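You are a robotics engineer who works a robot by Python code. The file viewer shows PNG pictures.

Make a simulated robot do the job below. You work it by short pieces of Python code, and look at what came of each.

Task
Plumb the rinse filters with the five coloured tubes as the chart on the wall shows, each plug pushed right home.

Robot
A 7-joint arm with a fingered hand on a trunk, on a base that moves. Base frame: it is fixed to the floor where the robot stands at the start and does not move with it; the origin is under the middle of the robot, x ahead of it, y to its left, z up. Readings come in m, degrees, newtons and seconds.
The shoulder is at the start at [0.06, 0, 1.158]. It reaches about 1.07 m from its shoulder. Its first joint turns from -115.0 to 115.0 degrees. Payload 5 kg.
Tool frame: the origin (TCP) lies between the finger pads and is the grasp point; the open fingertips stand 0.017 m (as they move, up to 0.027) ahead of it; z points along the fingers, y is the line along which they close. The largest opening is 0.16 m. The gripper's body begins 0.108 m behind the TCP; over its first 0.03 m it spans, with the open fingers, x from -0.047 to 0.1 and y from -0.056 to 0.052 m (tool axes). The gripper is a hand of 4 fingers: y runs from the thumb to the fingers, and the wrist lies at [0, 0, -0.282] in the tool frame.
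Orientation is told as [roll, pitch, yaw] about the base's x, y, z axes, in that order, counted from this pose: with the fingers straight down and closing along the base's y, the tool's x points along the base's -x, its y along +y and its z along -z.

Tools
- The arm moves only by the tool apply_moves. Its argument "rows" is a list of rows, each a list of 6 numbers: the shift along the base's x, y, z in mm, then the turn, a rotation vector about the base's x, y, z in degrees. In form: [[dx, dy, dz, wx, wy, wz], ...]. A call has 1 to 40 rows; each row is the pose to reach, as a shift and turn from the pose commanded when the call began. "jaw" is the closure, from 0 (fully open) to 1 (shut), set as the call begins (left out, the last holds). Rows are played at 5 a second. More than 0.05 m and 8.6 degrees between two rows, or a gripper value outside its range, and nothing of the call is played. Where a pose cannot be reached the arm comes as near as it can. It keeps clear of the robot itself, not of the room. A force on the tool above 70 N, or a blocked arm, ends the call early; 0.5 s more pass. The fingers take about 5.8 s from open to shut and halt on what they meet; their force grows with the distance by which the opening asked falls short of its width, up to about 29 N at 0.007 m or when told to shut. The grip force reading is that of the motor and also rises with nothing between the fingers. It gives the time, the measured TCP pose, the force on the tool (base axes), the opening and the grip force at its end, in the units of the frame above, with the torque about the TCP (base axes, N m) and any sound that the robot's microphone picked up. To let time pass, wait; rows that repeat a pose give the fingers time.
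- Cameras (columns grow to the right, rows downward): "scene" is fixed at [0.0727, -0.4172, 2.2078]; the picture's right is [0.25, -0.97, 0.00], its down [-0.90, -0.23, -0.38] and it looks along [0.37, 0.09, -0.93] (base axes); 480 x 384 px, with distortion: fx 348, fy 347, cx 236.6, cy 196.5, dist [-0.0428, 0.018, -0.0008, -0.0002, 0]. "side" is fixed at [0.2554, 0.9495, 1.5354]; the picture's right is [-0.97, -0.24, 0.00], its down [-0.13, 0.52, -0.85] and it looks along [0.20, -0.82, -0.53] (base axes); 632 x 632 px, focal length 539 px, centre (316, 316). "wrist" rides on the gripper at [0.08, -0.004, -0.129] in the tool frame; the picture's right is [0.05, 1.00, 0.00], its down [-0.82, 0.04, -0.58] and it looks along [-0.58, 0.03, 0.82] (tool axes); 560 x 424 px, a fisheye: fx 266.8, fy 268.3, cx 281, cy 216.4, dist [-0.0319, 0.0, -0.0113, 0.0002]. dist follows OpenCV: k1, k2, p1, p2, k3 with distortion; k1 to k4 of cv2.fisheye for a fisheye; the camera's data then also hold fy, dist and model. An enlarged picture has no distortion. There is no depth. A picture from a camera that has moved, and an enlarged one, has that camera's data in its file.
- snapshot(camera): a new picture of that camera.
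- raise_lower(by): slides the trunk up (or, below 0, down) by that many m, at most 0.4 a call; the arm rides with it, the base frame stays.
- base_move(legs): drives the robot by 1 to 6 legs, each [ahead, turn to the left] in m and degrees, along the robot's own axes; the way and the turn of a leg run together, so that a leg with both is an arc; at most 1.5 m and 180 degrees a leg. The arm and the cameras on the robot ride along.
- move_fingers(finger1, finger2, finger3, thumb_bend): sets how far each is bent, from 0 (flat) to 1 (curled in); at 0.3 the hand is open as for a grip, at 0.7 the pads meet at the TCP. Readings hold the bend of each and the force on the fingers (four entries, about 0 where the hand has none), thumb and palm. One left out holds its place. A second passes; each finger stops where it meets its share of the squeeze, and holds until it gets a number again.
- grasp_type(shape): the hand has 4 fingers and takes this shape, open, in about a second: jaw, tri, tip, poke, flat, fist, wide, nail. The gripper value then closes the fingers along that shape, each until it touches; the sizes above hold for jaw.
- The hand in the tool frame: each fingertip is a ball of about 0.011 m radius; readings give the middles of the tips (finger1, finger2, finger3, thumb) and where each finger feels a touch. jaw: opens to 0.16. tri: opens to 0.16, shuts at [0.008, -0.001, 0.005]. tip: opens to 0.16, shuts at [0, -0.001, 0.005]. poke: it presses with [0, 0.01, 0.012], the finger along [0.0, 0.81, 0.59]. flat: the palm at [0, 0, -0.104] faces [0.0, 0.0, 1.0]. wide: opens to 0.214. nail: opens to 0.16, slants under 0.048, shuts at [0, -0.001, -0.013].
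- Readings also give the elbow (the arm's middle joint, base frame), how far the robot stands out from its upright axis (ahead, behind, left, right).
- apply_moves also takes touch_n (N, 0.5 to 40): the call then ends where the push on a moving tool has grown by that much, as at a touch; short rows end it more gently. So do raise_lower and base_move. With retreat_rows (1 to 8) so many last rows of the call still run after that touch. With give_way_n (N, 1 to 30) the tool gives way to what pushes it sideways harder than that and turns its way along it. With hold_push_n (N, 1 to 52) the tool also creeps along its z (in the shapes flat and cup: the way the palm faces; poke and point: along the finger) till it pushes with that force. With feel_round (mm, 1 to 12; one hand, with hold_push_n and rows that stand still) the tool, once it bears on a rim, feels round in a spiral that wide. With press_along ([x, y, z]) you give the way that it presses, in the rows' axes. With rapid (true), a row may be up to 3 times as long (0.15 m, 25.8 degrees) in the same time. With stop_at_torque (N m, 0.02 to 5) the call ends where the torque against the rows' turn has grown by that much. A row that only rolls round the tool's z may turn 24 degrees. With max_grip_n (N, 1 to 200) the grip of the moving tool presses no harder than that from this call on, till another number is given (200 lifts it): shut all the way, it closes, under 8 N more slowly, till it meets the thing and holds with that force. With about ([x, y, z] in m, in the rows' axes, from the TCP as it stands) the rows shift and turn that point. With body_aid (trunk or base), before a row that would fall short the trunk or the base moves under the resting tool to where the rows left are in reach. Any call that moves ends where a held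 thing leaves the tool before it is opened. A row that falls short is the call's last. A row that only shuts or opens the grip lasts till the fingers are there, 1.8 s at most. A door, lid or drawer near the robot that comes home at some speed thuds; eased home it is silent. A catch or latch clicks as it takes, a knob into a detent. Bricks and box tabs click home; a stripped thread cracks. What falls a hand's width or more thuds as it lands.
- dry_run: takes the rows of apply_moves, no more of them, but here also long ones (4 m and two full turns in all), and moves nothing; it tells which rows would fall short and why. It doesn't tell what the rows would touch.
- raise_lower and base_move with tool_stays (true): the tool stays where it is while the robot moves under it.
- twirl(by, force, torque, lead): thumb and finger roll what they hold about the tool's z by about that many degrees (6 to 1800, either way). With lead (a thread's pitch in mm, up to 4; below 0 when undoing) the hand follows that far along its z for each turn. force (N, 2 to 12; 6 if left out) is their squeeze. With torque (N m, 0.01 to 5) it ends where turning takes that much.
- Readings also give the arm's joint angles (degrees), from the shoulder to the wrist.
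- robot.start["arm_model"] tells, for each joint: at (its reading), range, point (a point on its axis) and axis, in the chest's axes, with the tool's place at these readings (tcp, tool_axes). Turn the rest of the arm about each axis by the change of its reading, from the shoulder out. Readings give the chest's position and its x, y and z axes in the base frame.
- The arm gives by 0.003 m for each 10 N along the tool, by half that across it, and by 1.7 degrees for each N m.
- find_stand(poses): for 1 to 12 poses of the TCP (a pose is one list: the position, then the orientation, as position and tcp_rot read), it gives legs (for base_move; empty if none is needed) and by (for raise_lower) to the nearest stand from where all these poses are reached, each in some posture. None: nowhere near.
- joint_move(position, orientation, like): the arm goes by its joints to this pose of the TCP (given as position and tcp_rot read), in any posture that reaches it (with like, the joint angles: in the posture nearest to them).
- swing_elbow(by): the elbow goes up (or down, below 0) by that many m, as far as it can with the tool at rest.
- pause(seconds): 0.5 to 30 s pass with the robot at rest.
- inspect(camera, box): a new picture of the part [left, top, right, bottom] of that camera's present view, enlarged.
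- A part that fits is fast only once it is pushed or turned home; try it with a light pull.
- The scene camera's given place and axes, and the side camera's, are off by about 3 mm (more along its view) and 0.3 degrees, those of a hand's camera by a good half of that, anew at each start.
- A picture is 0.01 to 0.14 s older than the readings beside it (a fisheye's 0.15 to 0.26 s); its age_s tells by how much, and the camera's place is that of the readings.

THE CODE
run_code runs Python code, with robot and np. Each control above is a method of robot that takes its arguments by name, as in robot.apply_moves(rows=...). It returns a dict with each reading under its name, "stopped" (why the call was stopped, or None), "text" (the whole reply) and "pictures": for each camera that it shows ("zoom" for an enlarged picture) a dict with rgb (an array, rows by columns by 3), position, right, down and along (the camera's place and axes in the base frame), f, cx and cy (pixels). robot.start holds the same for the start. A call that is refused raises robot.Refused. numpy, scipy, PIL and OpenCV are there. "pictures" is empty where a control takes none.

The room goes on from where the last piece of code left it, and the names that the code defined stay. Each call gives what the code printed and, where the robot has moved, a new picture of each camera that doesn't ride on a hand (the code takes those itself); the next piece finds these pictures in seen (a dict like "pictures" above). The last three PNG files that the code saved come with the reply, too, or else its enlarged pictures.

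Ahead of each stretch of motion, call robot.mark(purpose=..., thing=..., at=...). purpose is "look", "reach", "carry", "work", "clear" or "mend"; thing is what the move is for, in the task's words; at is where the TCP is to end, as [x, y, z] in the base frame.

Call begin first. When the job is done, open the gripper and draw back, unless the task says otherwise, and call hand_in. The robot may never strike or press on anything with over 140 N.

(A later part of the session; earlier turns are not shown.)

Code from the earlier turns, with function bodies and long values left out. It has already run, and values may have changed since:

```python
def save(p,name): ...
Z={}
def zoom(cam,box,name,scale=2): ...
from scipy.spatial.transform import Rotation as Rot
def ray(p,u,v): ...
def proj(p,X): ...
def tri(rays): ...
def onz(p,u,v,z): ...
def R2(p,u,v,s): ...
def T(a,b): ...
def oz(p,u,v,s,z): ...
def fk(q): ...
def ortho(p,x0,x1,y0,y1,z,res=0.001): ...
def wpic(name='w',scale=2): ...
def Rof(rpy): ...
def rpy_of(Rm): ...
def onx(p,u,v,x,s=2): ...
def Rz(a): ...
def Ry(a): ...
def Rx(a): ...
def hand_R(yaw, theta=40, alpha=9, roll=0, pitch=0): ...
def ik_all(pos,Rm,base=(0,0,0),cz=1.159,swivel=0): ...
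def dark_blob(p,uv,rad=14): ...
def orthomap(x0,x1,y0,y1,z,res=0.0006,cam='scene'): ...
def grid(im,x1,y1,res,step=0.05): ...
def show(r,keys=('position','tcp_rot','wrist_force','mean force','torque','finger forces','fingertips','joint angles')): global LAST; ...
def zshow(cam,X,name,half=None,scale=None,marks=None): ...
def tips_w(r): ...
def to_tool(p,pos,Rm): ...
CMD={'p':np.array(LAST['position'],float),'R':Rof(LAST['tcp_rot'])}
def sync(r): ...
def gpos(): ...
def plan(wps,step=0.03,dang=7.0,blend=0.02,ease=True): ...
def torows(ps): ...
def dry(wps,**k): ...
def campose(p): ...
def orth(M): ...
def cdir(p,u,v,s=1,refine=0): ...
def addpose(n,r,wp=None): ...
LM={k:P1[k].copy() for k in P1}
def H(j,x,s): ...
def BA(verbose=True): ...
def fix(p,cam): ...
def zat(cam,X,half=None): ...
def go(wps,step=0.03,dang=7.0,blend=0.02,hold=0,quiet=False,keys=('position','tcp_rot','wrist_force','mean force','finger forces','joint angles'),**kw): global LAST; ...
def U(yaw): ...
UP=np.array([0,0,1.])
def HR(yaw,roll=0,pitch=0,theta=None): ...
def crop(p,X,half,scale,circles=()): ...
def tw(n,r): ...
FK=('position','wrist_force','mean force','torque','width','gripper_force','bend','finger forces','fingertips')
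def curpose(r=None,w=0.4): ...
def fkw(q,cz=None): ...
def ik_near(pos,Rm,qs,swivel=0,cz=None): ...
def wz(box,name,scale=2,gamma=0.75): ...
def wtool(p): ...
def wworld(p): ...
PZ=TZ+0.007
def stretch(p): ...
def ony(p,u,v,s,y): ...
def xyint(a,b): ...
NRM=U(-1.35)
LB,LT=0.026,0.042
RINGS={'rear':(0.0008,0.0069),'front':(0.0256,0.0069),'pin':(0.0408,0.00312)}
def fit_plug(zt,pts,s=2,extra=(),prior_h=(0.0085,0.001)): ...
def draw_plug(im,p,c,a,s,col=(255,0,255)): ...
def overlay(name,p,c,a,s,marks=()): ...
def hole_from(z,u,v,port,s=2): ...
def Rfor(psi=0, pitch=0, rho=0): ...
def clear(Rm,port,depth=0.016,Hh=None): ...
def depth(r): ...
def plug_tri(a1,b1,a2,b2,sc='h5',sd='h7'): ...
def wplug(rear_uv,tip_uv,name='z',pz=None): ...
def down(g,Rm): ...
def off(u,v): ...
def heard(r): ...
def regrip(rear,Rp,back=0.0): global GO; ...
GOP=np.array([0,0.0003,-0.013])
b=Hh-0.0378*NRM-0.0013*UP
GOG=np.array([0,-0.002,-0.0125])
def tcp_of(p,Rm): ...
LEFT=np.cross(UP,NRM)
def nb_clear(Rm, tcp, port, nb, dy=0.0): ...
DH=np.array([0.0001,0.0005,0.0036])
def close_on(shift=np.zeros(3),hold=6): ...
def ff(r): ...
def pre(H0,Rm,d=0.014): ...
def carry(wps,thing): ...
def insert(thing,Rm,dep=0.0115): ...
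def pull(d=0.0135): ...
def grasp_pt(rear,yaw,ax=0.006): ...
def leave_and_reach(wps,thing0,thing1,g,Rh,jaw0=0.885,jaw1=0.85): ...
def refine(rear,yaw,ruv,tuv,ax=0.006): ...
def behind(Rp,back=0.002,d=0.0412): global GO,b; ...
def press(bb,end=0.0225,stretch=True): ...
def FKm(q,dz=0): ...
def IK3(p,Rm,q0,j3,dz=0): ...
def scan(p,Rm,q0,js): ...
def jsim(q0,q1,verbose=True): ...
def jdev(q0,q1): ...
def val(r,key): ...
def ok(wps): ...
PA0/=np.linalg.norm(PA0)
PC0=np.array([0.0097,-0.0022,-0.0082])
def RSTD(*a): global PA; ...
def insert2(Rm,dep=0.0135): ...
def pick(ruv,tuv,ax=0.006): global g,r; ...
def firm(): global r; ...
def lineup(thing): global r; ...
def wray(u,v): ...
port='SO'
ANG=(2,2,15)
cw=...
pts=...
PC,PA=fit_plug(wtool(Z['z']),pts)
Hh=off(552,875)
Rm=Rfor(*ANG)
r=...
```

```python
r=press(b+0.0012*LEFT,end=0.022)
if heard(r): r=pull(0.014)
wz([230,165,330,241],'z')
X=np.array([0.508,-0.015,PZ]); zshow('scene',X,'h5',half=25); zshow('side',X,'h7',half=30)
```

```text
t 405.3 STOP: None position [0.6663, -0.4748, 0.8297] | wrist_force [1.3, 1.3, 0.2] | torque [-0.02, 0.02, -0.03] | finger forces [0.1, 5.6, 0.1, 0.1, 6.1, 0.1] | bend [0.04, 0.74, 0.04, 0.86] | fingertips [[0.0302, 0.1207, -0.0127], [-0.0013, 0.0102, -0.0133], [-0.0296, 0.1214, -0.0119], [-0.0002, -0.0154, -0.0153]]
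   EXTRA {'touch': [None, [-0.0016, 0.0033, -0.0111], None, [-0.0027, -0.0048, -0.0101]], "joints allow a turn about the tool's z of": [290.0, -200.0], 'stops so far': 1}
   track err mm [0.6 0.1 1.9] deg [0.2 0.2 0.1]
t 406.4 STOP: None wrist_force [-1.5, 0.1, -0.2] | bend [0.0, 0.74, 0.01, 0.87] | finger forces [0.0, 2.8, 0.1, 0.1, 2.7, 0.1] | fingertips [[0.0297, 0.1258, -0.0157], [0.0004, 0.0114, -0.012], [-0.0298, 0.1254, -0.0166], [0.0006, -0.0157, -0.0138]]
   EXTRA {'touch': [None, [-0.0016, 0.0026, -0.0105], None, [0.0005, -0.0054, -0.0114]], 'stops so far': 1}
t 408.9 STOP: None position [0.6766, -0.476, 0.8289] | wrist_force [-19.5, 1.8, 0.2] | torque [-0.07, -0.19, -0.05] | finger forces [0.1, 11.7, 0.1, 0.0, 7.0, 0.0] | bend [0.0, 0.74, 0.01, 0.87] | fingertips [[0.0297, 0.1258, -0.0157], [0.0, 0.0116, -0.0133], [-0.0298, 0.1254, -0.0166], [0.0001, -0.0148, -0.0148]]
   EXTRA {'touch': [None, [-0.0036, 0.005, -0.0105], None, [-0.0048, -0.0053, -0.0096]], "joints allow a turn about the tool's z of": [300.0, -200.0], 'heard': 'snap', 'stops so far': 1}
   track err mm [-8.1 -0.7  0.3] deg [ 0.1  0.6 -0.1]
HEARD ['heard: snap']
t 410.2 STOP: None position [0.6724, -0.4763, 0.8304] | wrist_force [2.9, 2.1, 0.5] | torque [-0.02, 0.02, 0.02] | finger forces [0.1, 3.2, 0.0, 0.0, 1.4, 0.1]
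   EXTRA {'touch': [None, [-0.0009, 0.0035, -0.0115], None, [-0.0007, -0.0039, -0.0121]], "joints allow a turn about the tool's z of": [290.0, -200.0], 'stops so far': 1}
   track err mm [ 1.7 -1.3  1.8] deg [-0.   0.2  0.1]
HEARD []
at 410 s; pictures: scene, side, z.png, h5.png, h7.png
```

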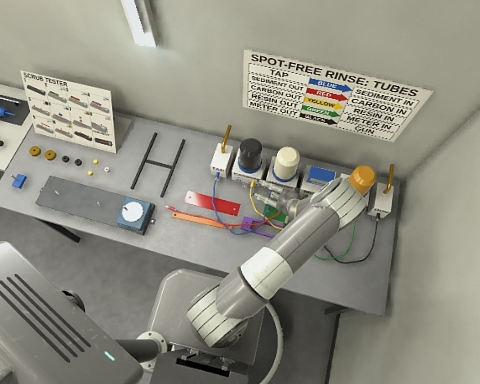

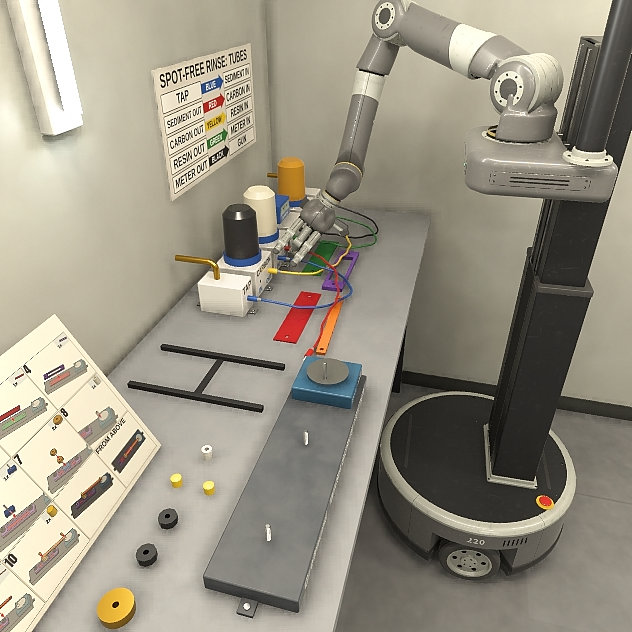

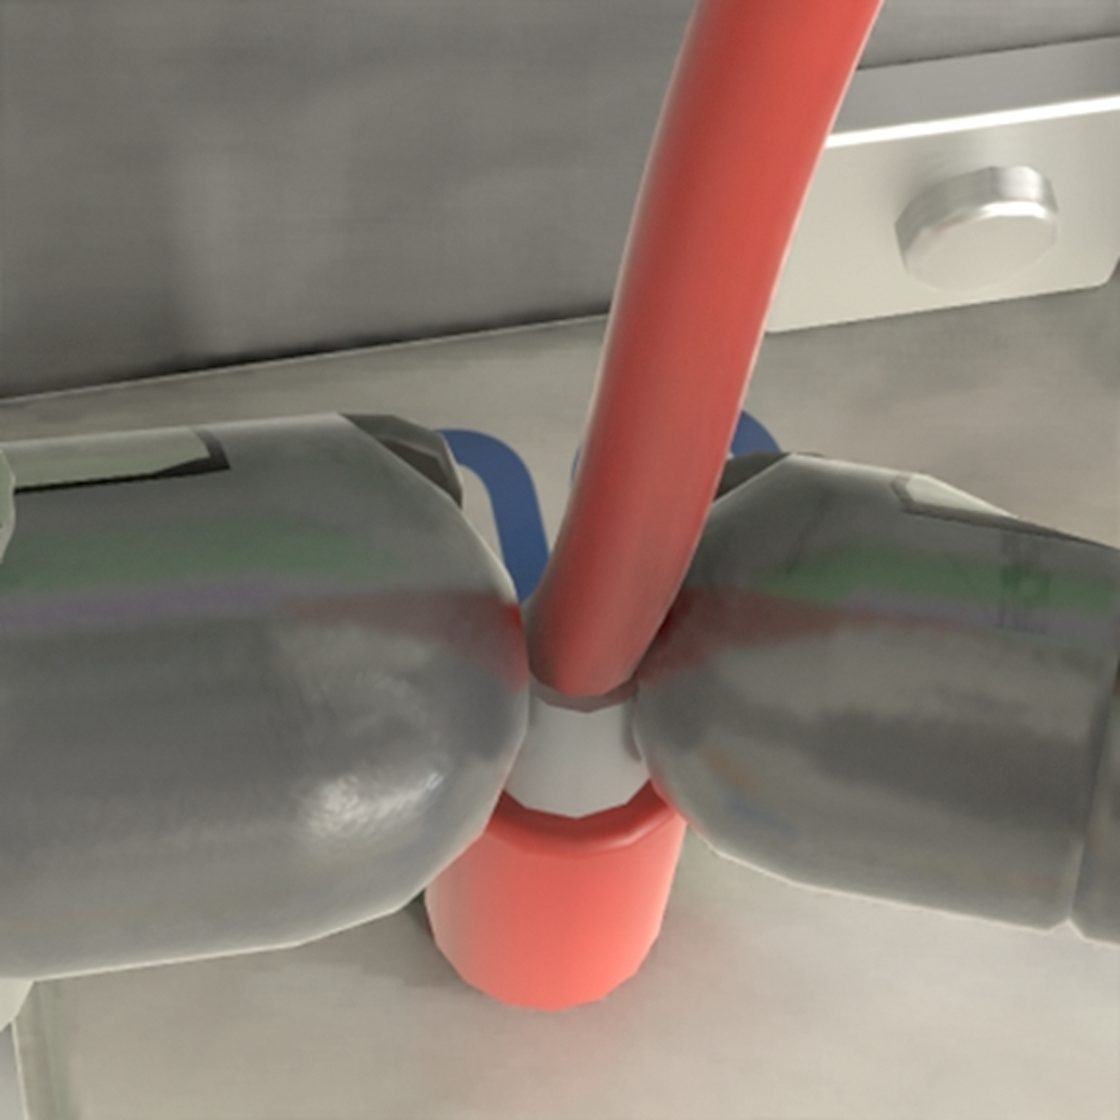

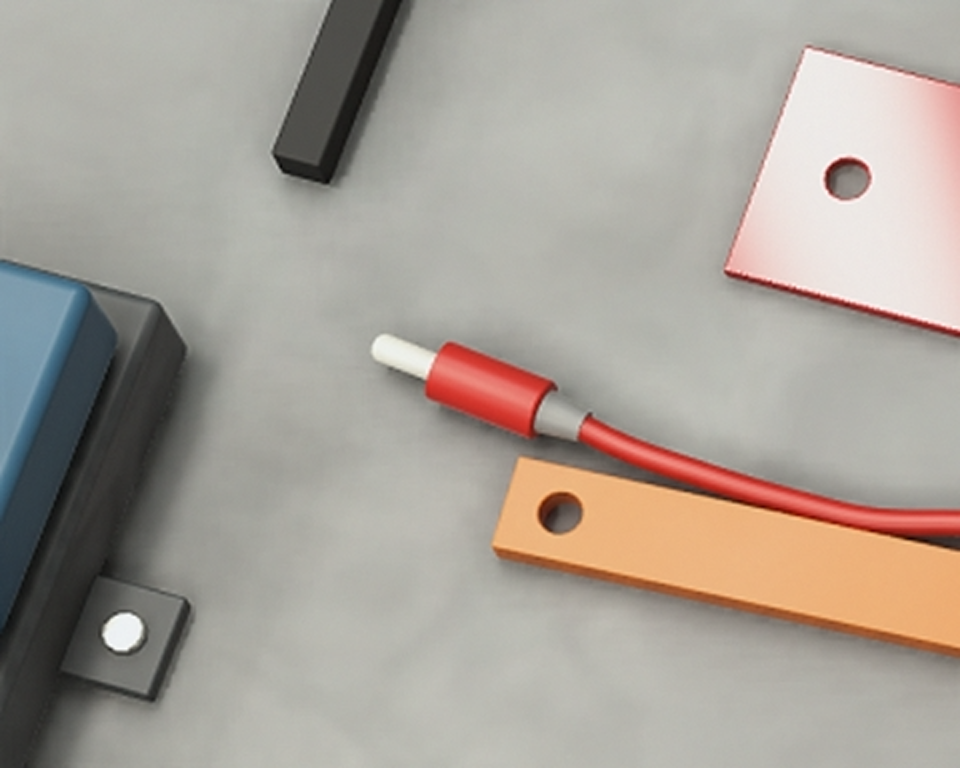

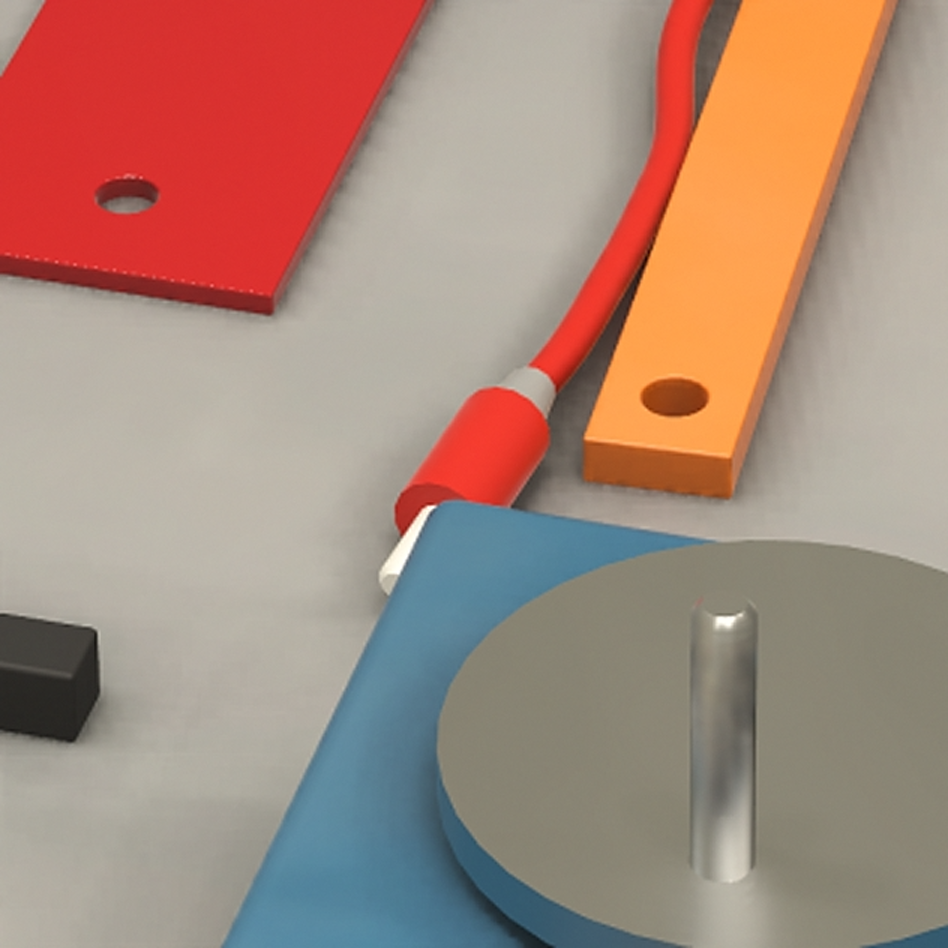

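```python
rear,yaw=plug_tri((373,345),(394,580),(586,427),(533,385))
GO=GOG.copy()
g=grasp_pt(rear,yaw,0.0065)+np.array([0.002,0,0]); hov=g+0.03*UP; Rh=HR(yaw-1,0.5)
g0=gpos()
wps=[(g0+0.001*UP,None,0.0005),(g0+0.028*UP-0.006*NRM,None,0.014),(np.array([0.605,-0.43,0.925]),HR(15,0,6),0.035),(np.array([0.555,-0.26,0.935]),HR(50,0,8),0.04),(np.array([0.52,-0.08,0.90]),HR(74,0,2),0.04),(hov+0.012*UP,Rh,0.028),(hov,Rh,0.012)]
PC,PA=PC0.copy(),PA0.copy()
ANG=(3,2.3,3); Rn=Rfor(*ANG); H0=LM['CI']+DH+np.array([0,-0.001,-0.0005]); tg=pre(H0,Rn,0.013)
cw=[(g+0.015*UP-0.003*U(yaw),Rh,0.008),(np.array([0.518,-0.055,0.88]),HR(73,0,2),0.03),(np.array([0.55,-0.145,0.94]),HR(46,0,6),0.035),(np.array([0.59,-0.23,0.93]),HR(16,0,4),0.03),(tg-0.028*NRM+0.03*UP+0.004*LEFT,Rn,0.03),(tg,Rn,0.014)]
for nb in ['CO','TAP']: print(nb,nb_clear(Rn,H0+0.012*NRM-Rn@(PC+LT*PA),'CI',nb,0.003), nb_clear(Rn,H0-0.031*NRM-0.0013*UP-Rn@GOP,'CI',nb,0.0))
for k,v in dict(cam=(0.088,-0.004,-0.137),thdip=(0,-0.041,-0.018),f2=(0,0.014,-0.012),f1=(0.03,0.1255,-0.0155),f3=(-0.03,0.1255,-0.0155)).items(): print('  ',k,np.round(g+Rh@(np.array(v)-GOG),4))
if ok(wps) and ok(wps+cw):
    r=leave_and_reach(wps,"red tube in SEDIMENT OUT","red tube's left plug",g,Rh,jaw0=0.88)
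    zshow('side',LM['SI'],'h6',half=26)
```

```text
tip [0.5106 0.0119 0.8055] tail [ 0.5038 -0.0404  0.8044] len 0.0527 yaw 82.5 rear [ 0.5051 -0.0301  0.8047] [0.0002 0.0002]
CO {'thumb': (2.7, 6.3)} {'thumb': (2.8, 1.4)}
TAP {} {}
   cam [ 0.5094 -0.1689  0.8641]
   thdip [ 0.5499 -0.0298  0.8162]
   f2 [ 0.4951 -0.0227  0.818 ]
   f1 [ 0.3811 -0.0416  0.8167]
   f3 [0.3886 0.0064 0.852 ]
every row is in reach
every row is in reach
t 412.0 STOP: None position [0.6631, -0.4748, 0.8594] | wrist_force [-0.3, 0.0, 0.0] | torque [-0.02, 0.02, 0.01] | finger forces [0.1, 0.0, 0.1, 0.0, 0.1, 0.0]
   EXTRA {"joints allow a turn about the tool's z of": [310.0, -210.0], 'stops so far': 1}
   track err mm [-1.6  0.1  2.8] deg [-0.   0.3 -0. ]
t 416.1 STOP: None position [0.5088, -0.0163, 0.8385] | wrist_force [0.2, 0.5, 0.5] | torque [-0.04, -0.01, -0.01] | width 0.0229 | gripper_force 0.1 | bend [0.02, 0.7, 0.01, 0.54] | finger forces [0.0, 0.0, 0.0, 0.0, 0.0, 0.0] | fingertips [[0.0304, 0.1251, -0.015], [0.0002, 0.0219, -0.012], [-0.0302, 0.1256, -0.0157], [0.0005, -0.0251, -0.0141]] | joint angles [0.1, 71.3, 23.1, 107.7, -88.2, -17.4, -68.1] | elbow [0.4922, -0.3366, 1.4248]
   EXTRA {"joints allow a turn about the tool's z of": [240.0, -170.0], 'stops so far': 1}
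   track err mm [0.6 0.1 1.8] deg [ 0.   0.2 -0. ]
at 416 s; pictures: scene, side, z.png, h6.png
```

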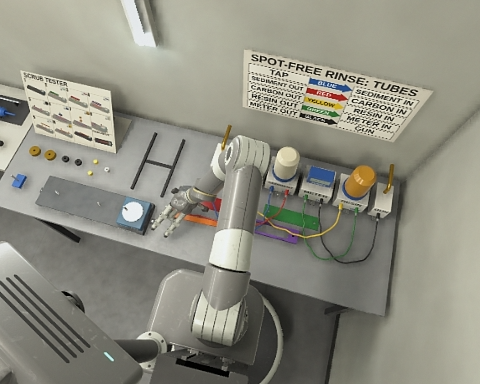

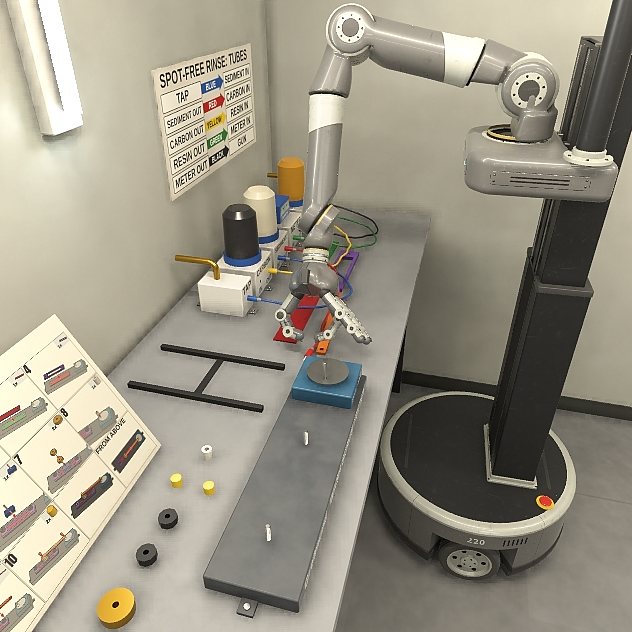

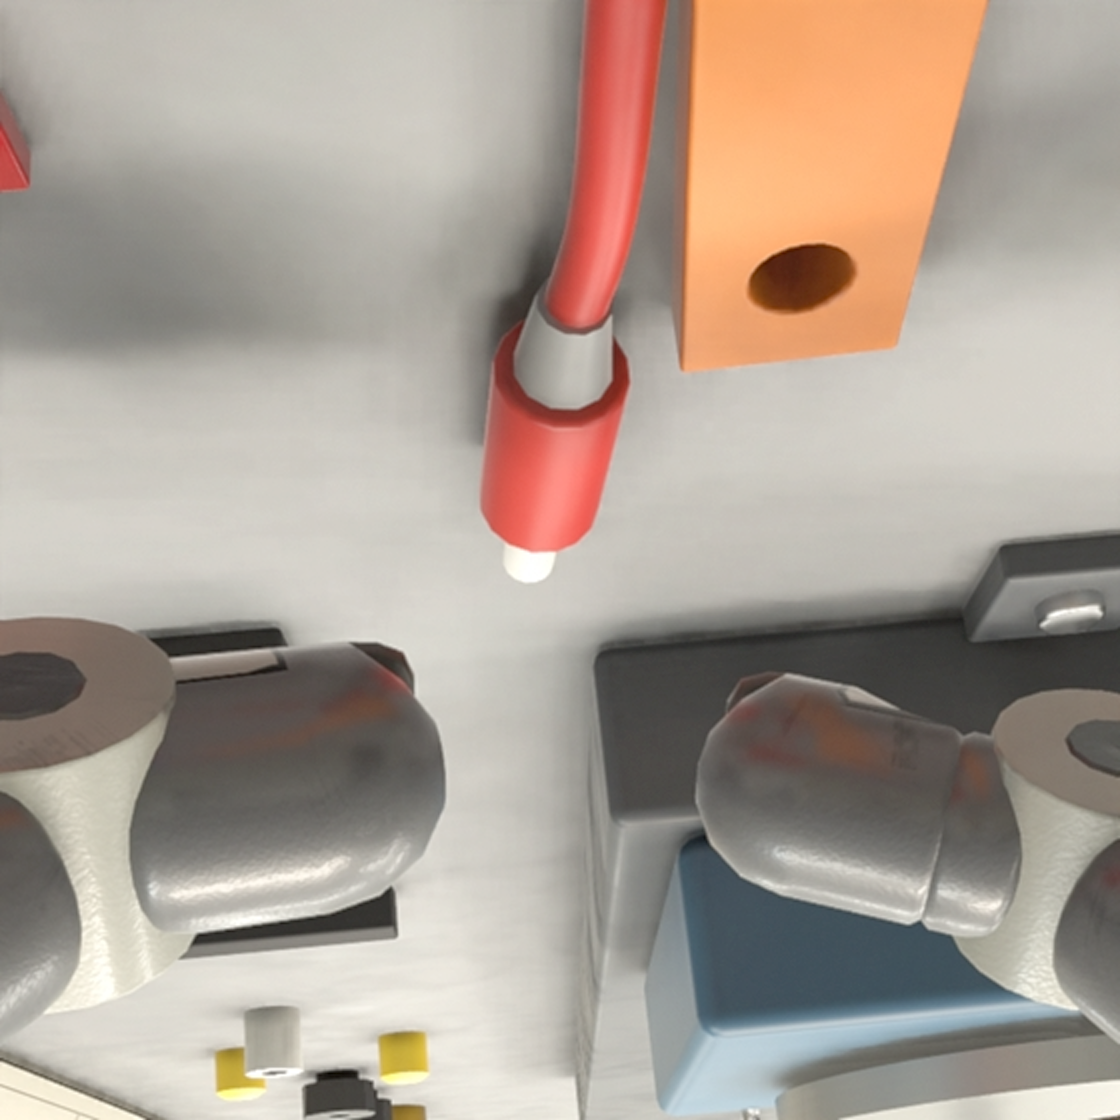

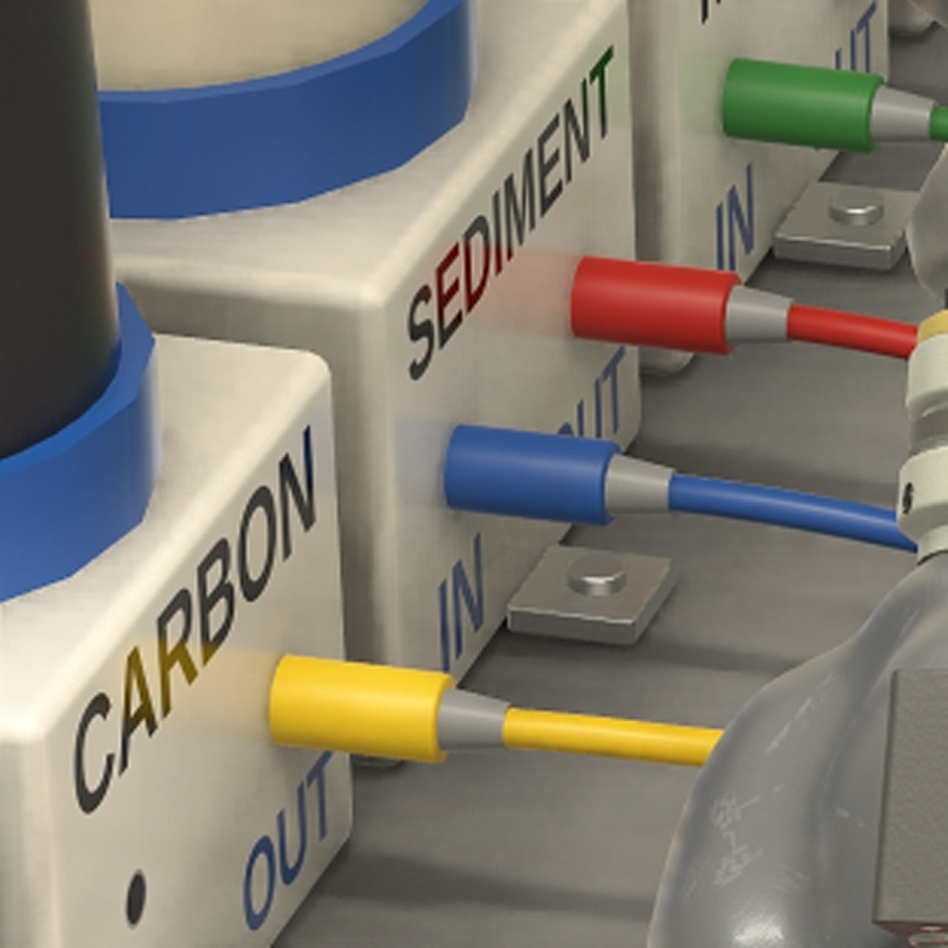

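```python
pick((562,372),(529,559),ax=0.007)
```

```text
wrist rear [ 0.507  -0.0283  0.806 ] yaw 82.6 len 0.0396
wrist - tri: along, left mm 2.019182091858789 -1.60489697090929
[ 0.5105 -0.0227  0.8165] [ 0.5112 -0.024   0.8472]
t 419.1 STOP: stopped in row 12: the force on the tool changed by as much as was asked; the commanded pose now lies on the row's line, as far along as the tool got wrist_force [-0.3, 0.4, 1.0] | finger forces [0.1, 0.0, 0.0, 0.1, 1.0, 0.1]
   EXTRA {'touch': [None, None, None, [0.0078, -0.0255, -0.0017]], "joints allow a turn about the tool's z of": [240.0, -160.0], 'stops so far': 1, 'stopped in row 12': "the force on the tool changed by as much as was asked; the commanded pose now lies on the row's line, as far along as the tool got"}
   track err mm [0. 0. 0.] deg [0. 0. 0.]
pinch at [ 0.5109 -0.0231  0.8153]
t 421.0 STOP: None position [0.5041, -0.0166, 0.8061] | wrist_force [-0.9, -0.5, 4.4] | mean force [-0.16, 0.06, 2.28] | torque [-0.08, 0.46, 0.07] | width 0.0049 | gripper_force 29.5 | bend [0.1, 0.74, 0.17, 0.59] | finger forces [3.9, 21.8, 0.0, 0.0, 20.5, 0.1] | fingertips [[0.0301, 0.1155, -0.007], [0.0005, 0.0124, -0.0114], [-0.0301, 0.1053, -0.0013], [0.0001, -0.0171, -0.014]]
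   EXTRA {'touch': [[0.0356, 0.1133, -0.0002], [0.0001, 0.0063, -0.0024], None, [-0.0003, -0.0076, -0.0031]], "joints allow a turn about the tool's z of": [240.0, -160.0], 'stops so far': 1}
   track err mm [-4.1 -1.1  1.6] deg [-0.1  0.7  0.4]
at 421 s; pictures: scene, side, z.png
```

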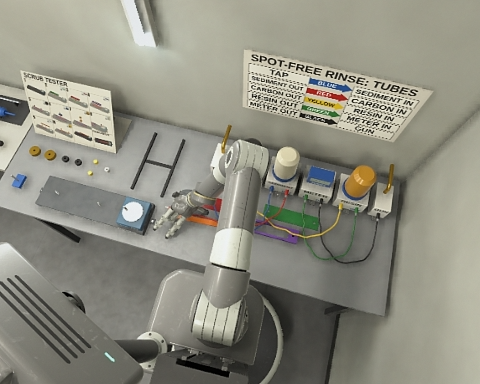

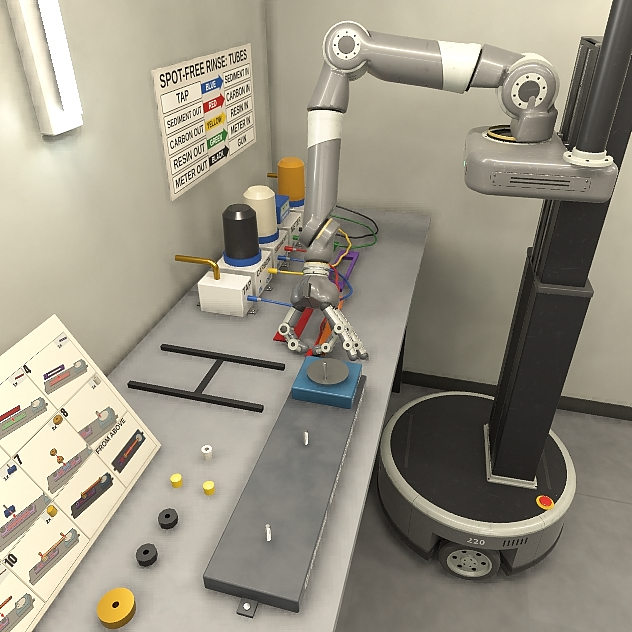

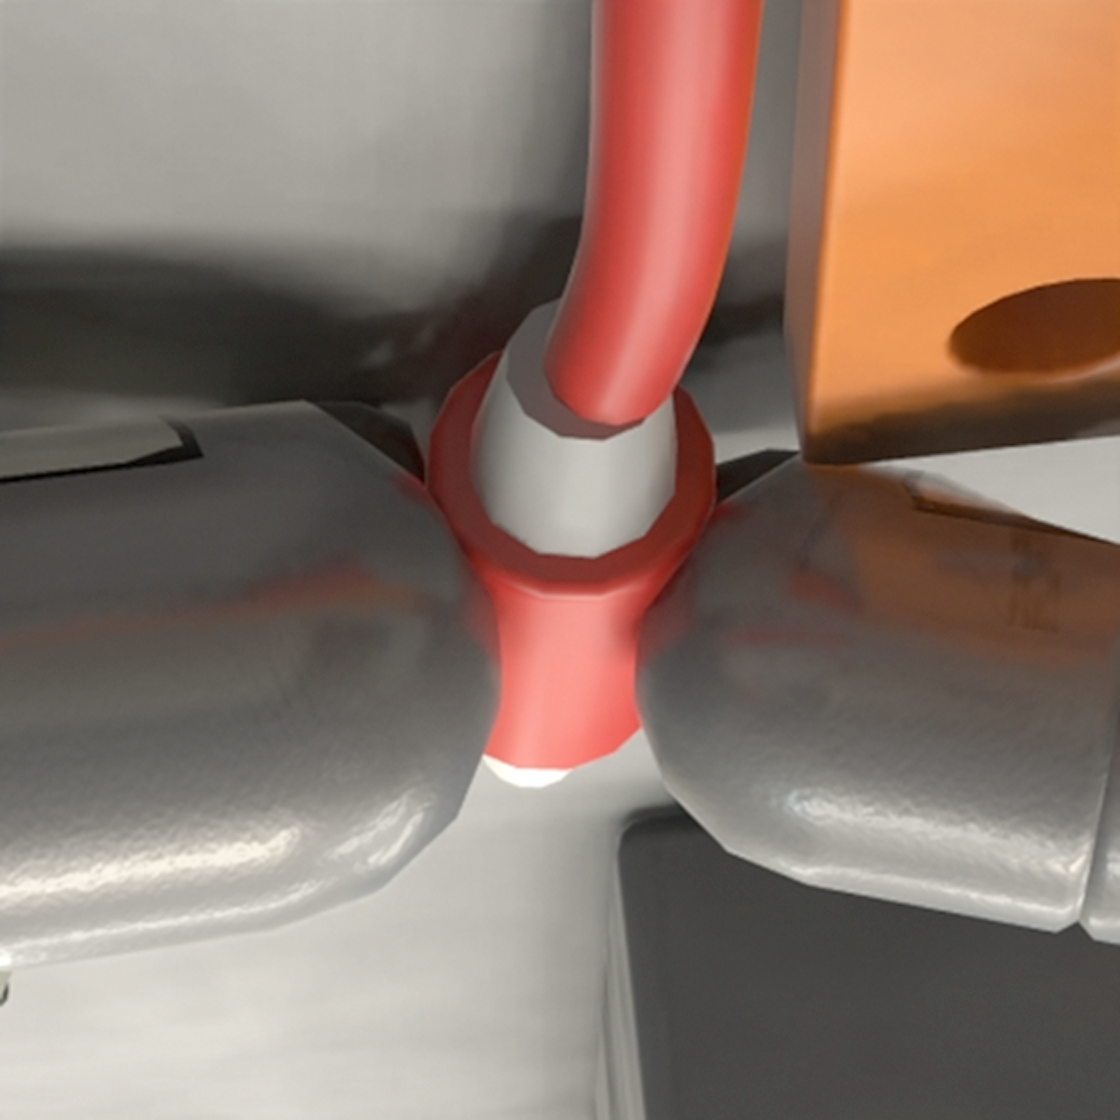

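```python
print(cw, Rn, tg, H0, gpos())
```

```text
[(array([ 0.5106, -0.027 ,  0.8315]), array([[-0.1241, -0.9905, -0.0589],
       [-0.7995,  0.0646,  0.5972],
       [-0.5878,  0.1212, -0.7999]]), 0.008), (array([ 0.518, -0.055,  0.88 ]), array([[-0.2304, -0.972 ,  0.0452],
       [-0.7536,  0.2076,  0.6237],
       [-0.6157,  0.1097, -0.7803]]), 0.03), (array([ 0.55 , -0.145,  0.94 ]), array([[-0.5162, -0.777 ,  0.3602],
       [-0.5346,  0.6209,  0.5733],
       [-0.6691,  0.1034, -0.7359]]), 0.035), (array([ 0.59, -0.23,  0.93]), array([[-0.7364, -0.3589,  0.5735],
       [-0.2112,  0.9272,  0.3092],
       [-0.6428,  0.1066, -0.7586]]), 0.03), (array([ 0.6275, -0.2598,  0.8778]), array([[-0.8067, -0.0608,  0.5878],
       [-0.0189,  0.9968,  0.0771],
       [-0.5906,  0.0511, -0.8053]]), 0.03), (array([ 0.6554, -0.2645,  0.8478]), array([[-0.8067, -0.0608,  0.5878],
       [-0.0189,  0.9968,  0.0771],
       [-0.5906,  0.0511, -0.8053]]), 0.014)] [[-0.8067 -0.0608  0.5878]
 [-0.0189  0.9968  0.0771]
 [-0.5906  0.0511 -0.8053]] [ 0.6554 -0.2645  0.8478] [ 0.7051 -0.2636  0.8403] [ 0.5109 -0.0231  0.8143]
at 421 s; pictures: none, as the robot has not moved
```

```python
firm(); port='CI'; Rm=Rn; tgt=tg
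cw[0]=(gpos()+0.015*UP,None,0.008)
if ok(cw): r=carry(cw,"red tube's left plug to CARBON IN")
```

```text
every row is in reach
t 421.9 STOP: None wrist_force [-1.2, 0.4, 3.8] | bend [0.0, 0.73, 0.02, 0.59] | finger forces [0.0, 25.6, 0.0, 0.0, 23.3, 0.0] | fingertips [[0.0301, 0.1261, -0.0147], [0.0009, 0.0132, -0.011], [-0.03, 0.1232, -0.0126], [0.0002, -0.017, -0.0125]]
   EXTRA {'touch': [None, [0.0007, 0.0055, -0.0017], None, [0.0001, -0.0085, -0.0017]], 'stops so far': 1}
t 426.2 STOP: None position [0.661, -0.2611, 0.8382] | wrist_force [-0.5, -0.2, -0.2] | torque [-0.01, 0.03, -0.04] | width 0.1299 | gripper_force 24.3 | bend [0.01, 0.74, 0.01, 0.59] | finger forces [0.0, 24.1, 0.0, 0.1, 23.8, 0.0] | fingertips [[0.0301, 0.1261, -0.0147], [-0.0005, 0.0118, -0.0114], [-0.0295, 0.1237, -0.0144], [0.0002, -0.017, -0.0125]] | joint angles [2.6, 66.7, 12.2, 117.2, 21.8, -47.0, -90.2]
   EXTRA {'touch': [None, [0.0005, 0.0054, -0.0017], None, [-0.0005, -0.0095, -0.0012]], "joints allow a turn about the tool's z of": [180.0, -200.0], 'stops so far': 1}
   track err mm [-1.6  0.4  0.3] deg [0.3 0.  0.5]
at 426 s; pictures: scene, side, z.png, w.png
```

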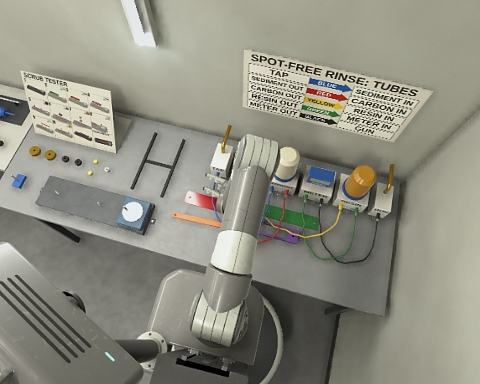

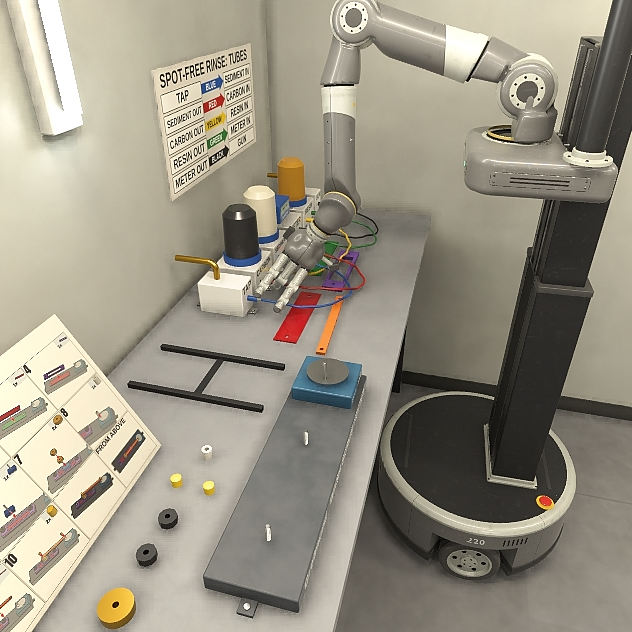

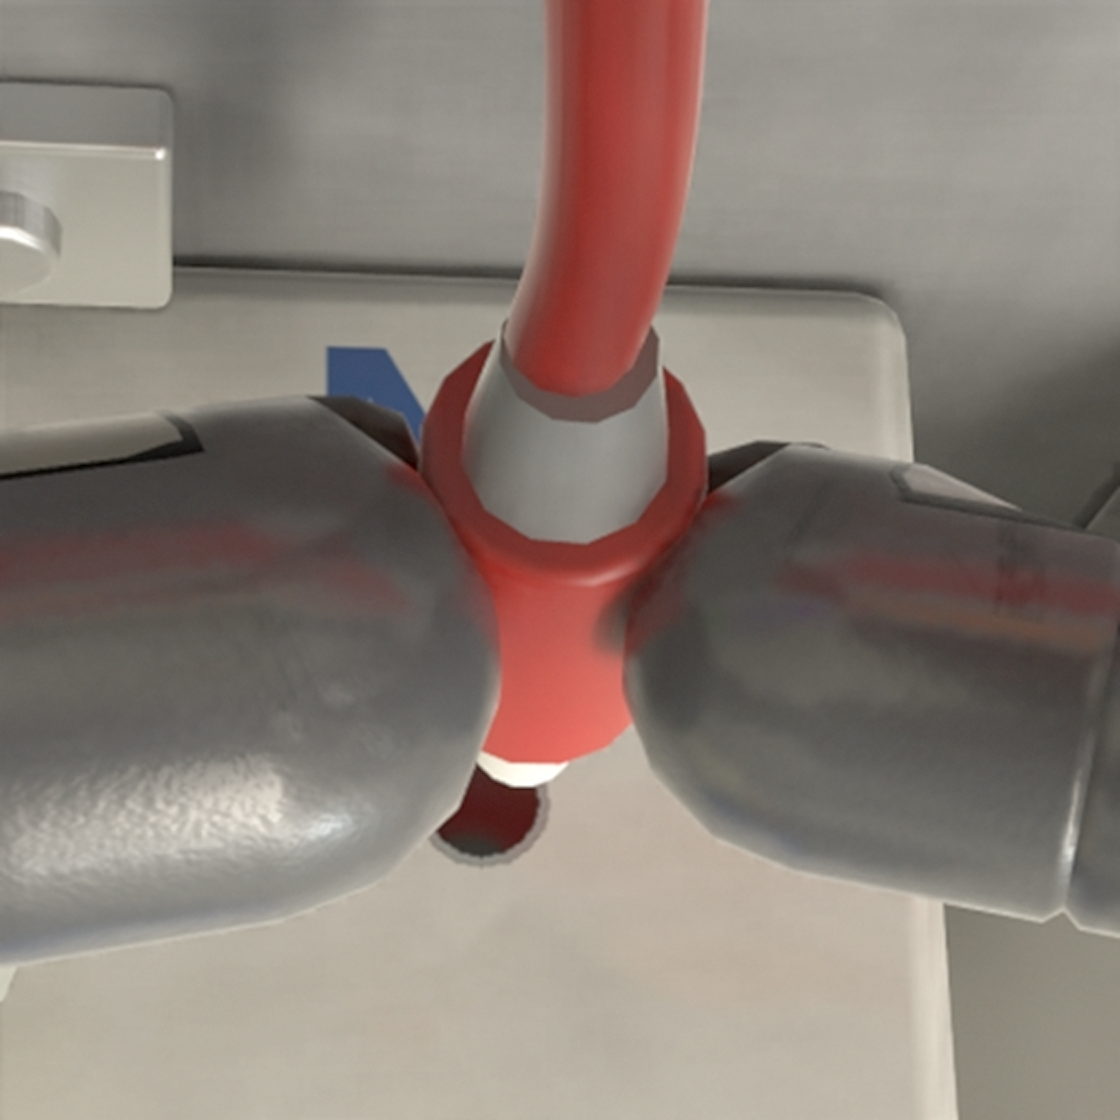

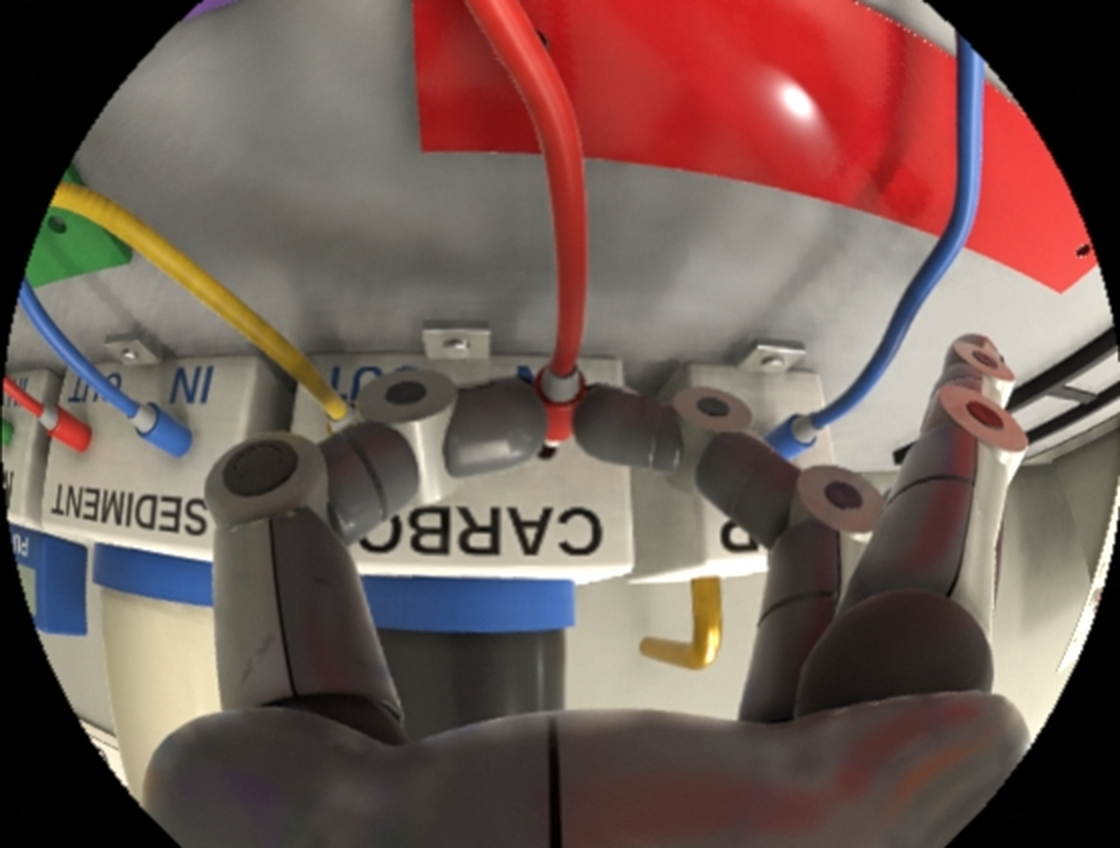

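```python
print(RINGS, LT)
PC,PA=fit_plug(wtool(Z['z']),{'rear':[(421,455),(440,385),(488,343),(668,368),(700,415),(707,465),(580,588),(510,572),(640,572)],
 'front':[(490,755),(530,763),(570,761),(605,747),(630,727)],
 'pin':[(480,768),(500,783),(525,787),(548,781),(565,768)]})
GO=PC+LT*PA
Hh=off(485,803)
Rm=Rfor(2.7,2.5,2.5)
print(np.degrees(Rot.from_matrix(Rm@CMD['R'].T).as_rotvec()))
clear(Rm,port,0.011)
print(nb_clear(Rm,Hh+0.012*NRM-Rm@GO,'CI','CO',0.003), nb_clear(Rm,Hh+0.012*NRM-Rm@GO,'CI','TAP',0.003))
```

```text
{'rear': (0.0008, 0.0069), 'front': (0.0256, 0.0069), 'pin': (0.0408, 0.00312)} 0.042
plug rear fwd,left,up mm / yaw,pitch [-5.5  1.  -8.7 -1.4  2.1] +- [0.6 0.1 0.3 0.2 0.2] rms 0.55
H2 [ 0.7049 -0.2639  0.8401] hole - tip: fwd,left,up mm [13.2965 -0.8907 -0.291 ]
[-0.4774 -0.2327 -0.685 ]
f3nail gap 6.0 y -0.125 z 0.874 | f3tip gap 2.7 y -0.136 z 0.872 | f3dip gap 9.7 y -0.154 z 0.883 | thumb gap 13.1 y -0.280 z 0.846 | thnail gap 13.5 y -0.271 z 0.841 | f2nail gap 15.4 y -0.256 z 0.841 | thdip gap 13.9 y -0.302 z 0.849 | thpip gap 30.1 y -0.332 z 0.876 | block gap 29.4 y -0.266 z 0.962 | wrist gap 185.2 y -0.278 z 1.063
{'thumb': (2.8, 6.3)} {}
at 426 s; pictures: none, as the robot has not moved
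```

```python
thing="red tube's left plug into CARBON IN"
r=insert(thing,Rm,dep=0.0145)
if depth(r)>7.5:
    r=behind(Rfor(2.7,2.5,1.5),back=0.0025 if not r['stopped'] else 0.0006)
wz([230,165,330,241],'z');
```

```text
t 429.4 STOP: stopped in row 14: the force on the tool changed by as much as was asked; the commanded pose now lies on the row's line, as far along as the tool got position [0.6849, -0.2606, 0.8363] | wrist_force [1.1, 2.2, 0.3] | torque [0.01, 0.0, 0.02] | finger forces [0.0, 25.3, 0.0, 0.1, 22.6, 0.1]
   EXTRA {'touch': [None, [0.0002, 0.0055, -0.0021], None, [-0.0001, -0.009, -0.0021]], "joints allow a turn about the tool's z of": [180.0, -200.0], 'stops so far': 1, 'stopped in row 14': "the force on the tool changed by as much as was asked; the commanded pose now lies on the row's line, as far along as the tool got"}
   track err mm [0. 0. 0.] deg [0. 0. 0.]
depth 9.6
t 432.5 STOP: None position [0.6696, -0.2642, 0.8292] | wrist_force [-0.3, 0.3, -0.3] | torque [-0.02, 0.03, -0.06] | finger forces [0.1, 0.1, 0.0, 0.0, 0.0, 0.0] | bend [0.01, 0.71, 0.02, 0.56]
   EXTRA {"joints allow a turn about the tool's z of": [180.0, -200.0], 'stops so far': 1}
   track err mm [-1.9 -1.   1.4] deg [-0.5  0.4  0.2]
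at 432 s; pictures: scene, side, z.png
```

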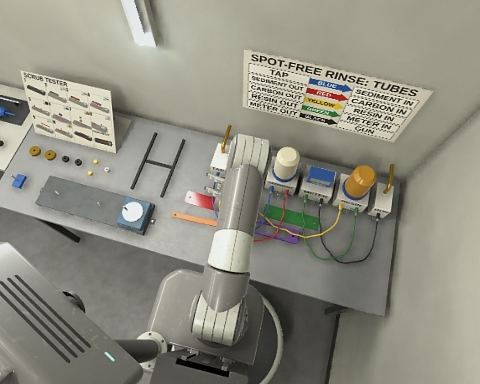

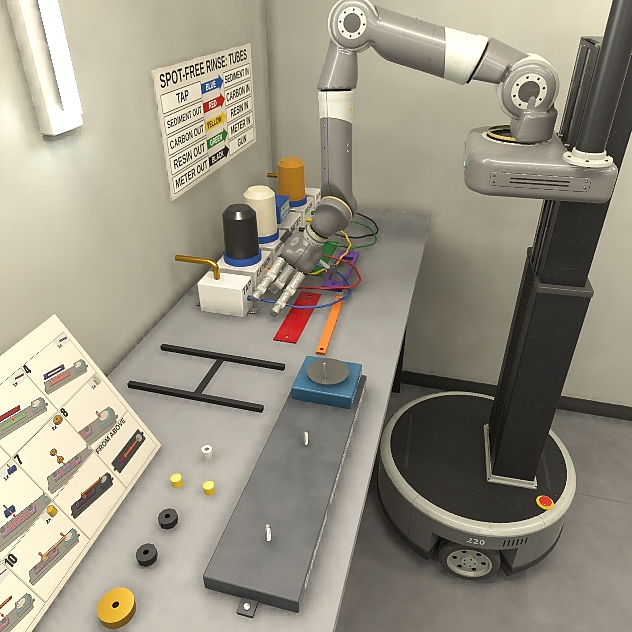

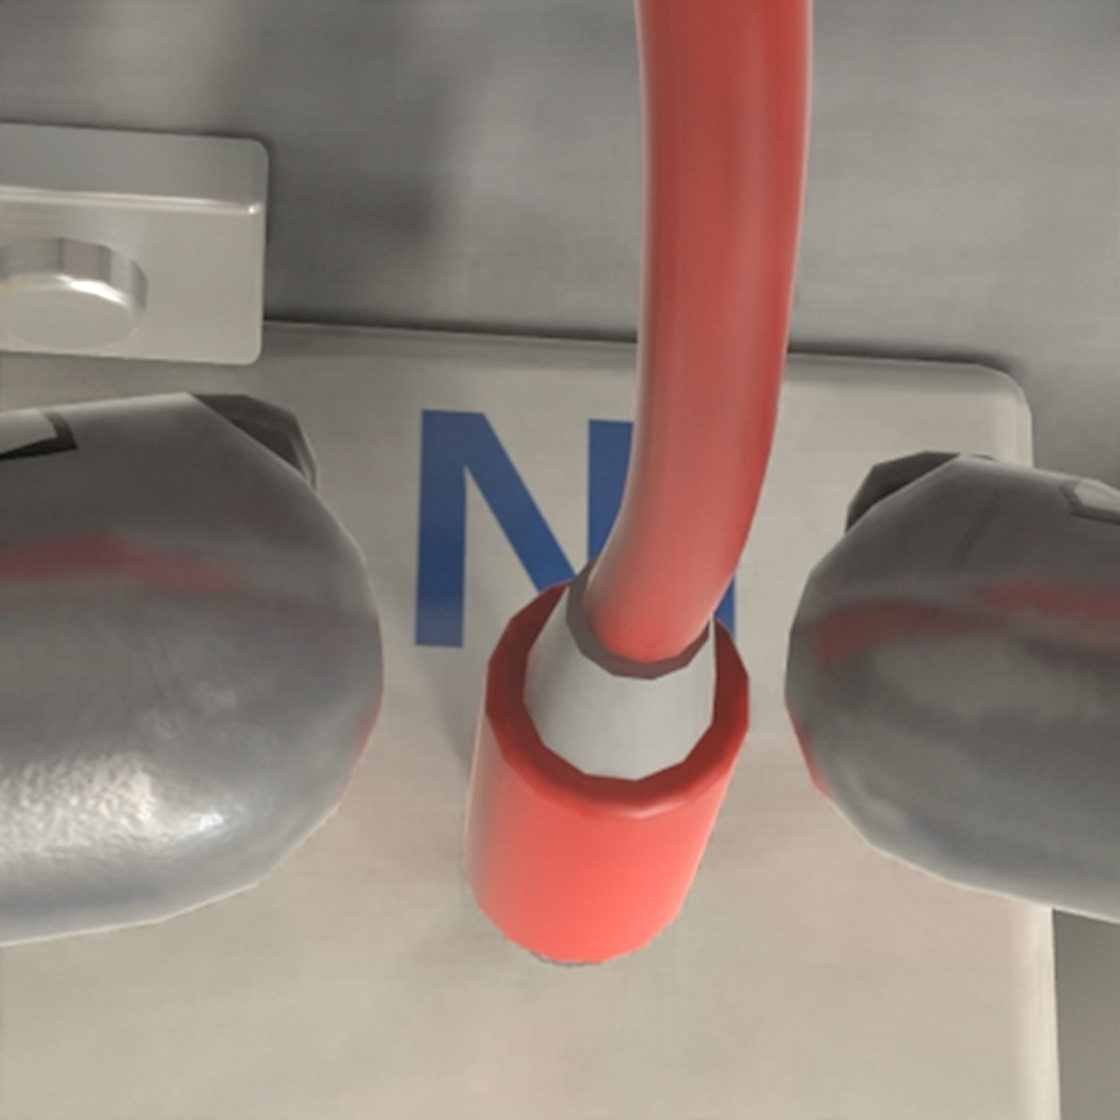

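```python
r=press(b+0.0016*LEFT-0.0005*UP,end=0.022)
wz([230,165,330,241],'z');
```

```text
t 433.4 STOP: None position [0.6698, -0.2624, 0.829] | wrist_force [-0.7, 0.9, -0.7] | torque [-0.03, 0.06, -0.01] | finger forces [0.0, 3.6, 0.0, 0.0, 3.0, 0.1] | bend [0.02, 0.74, 0.03, 0.59] | fingertips [[0.0292, 0.1239, -0.0137], [0.0002, 0.012, -0.013], [-0.0303, 0.123, -0.0128], [0.0001, -0.0162, -0.015]]
   EXTRA {'touch': [None, [-0.0046, 0.0036, -0.0051], None, [-0.0047, -0.0068, -0.0058]], "joints allow a turn about the tool's z of": [180.0, -200.0], 'stops so far': 1}
   track err mm [-1.9 -0.8  1.7] deg [-0.5  0.3  0. ]
t 434.5 STOP: None wrist_force [-0.1, 2.0, -0.1] | bend [0.0, 0.74, 0.0, 0.86] | finger forces [0.0, 10.7, 0.0, 0.0, 9.8, 0.1] | fingertips [[0.0297, 0.1254, -0.0157], [0.0006, 0.011, -0.0115], [-0.0296, 0.1263, -0.0155], [-0.0001, -0.0155, -0.0139]]
   EXTRA {'touch': [None, [-0.0049, 0.0039, -0.0055], None, [-0.0057, -0.0064, -0.0061]], 'stops so far': 1}
t 437.1 STOP: None position [0.678, -0.264, 0.8282] | wrist_force [-23.1, 4.0, -1.5] | torque [-0.06, -0.19, -0.05] | finger forces [0.1, 20.6, 0.0, 0.1, 15.3, 0.1] | bend [0.0, 0.74, 0.0, 0.88] | fingertips [[0.0297, 0.1254, -0.0157], [-0.0001, 0.0115, -0.0126], [-0.0296, 0.1263, -0.0155], [-0.0006, -0.015, -0.0163]]
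   EXTRA {'touch': [None, [-0.0034, 0.0043, -0.0086], None, [-0.0049, -0.006, -0.0095]], "joints allow a turn about the tool's z of": [180.0, -200.0], 'stops so far': 1}
   track err mm [-12.7  -2.   -0.4] deg [-0.3  0.5 -0. ]
HEARD []
at 437 s; pictures: scene, side, z.png
```

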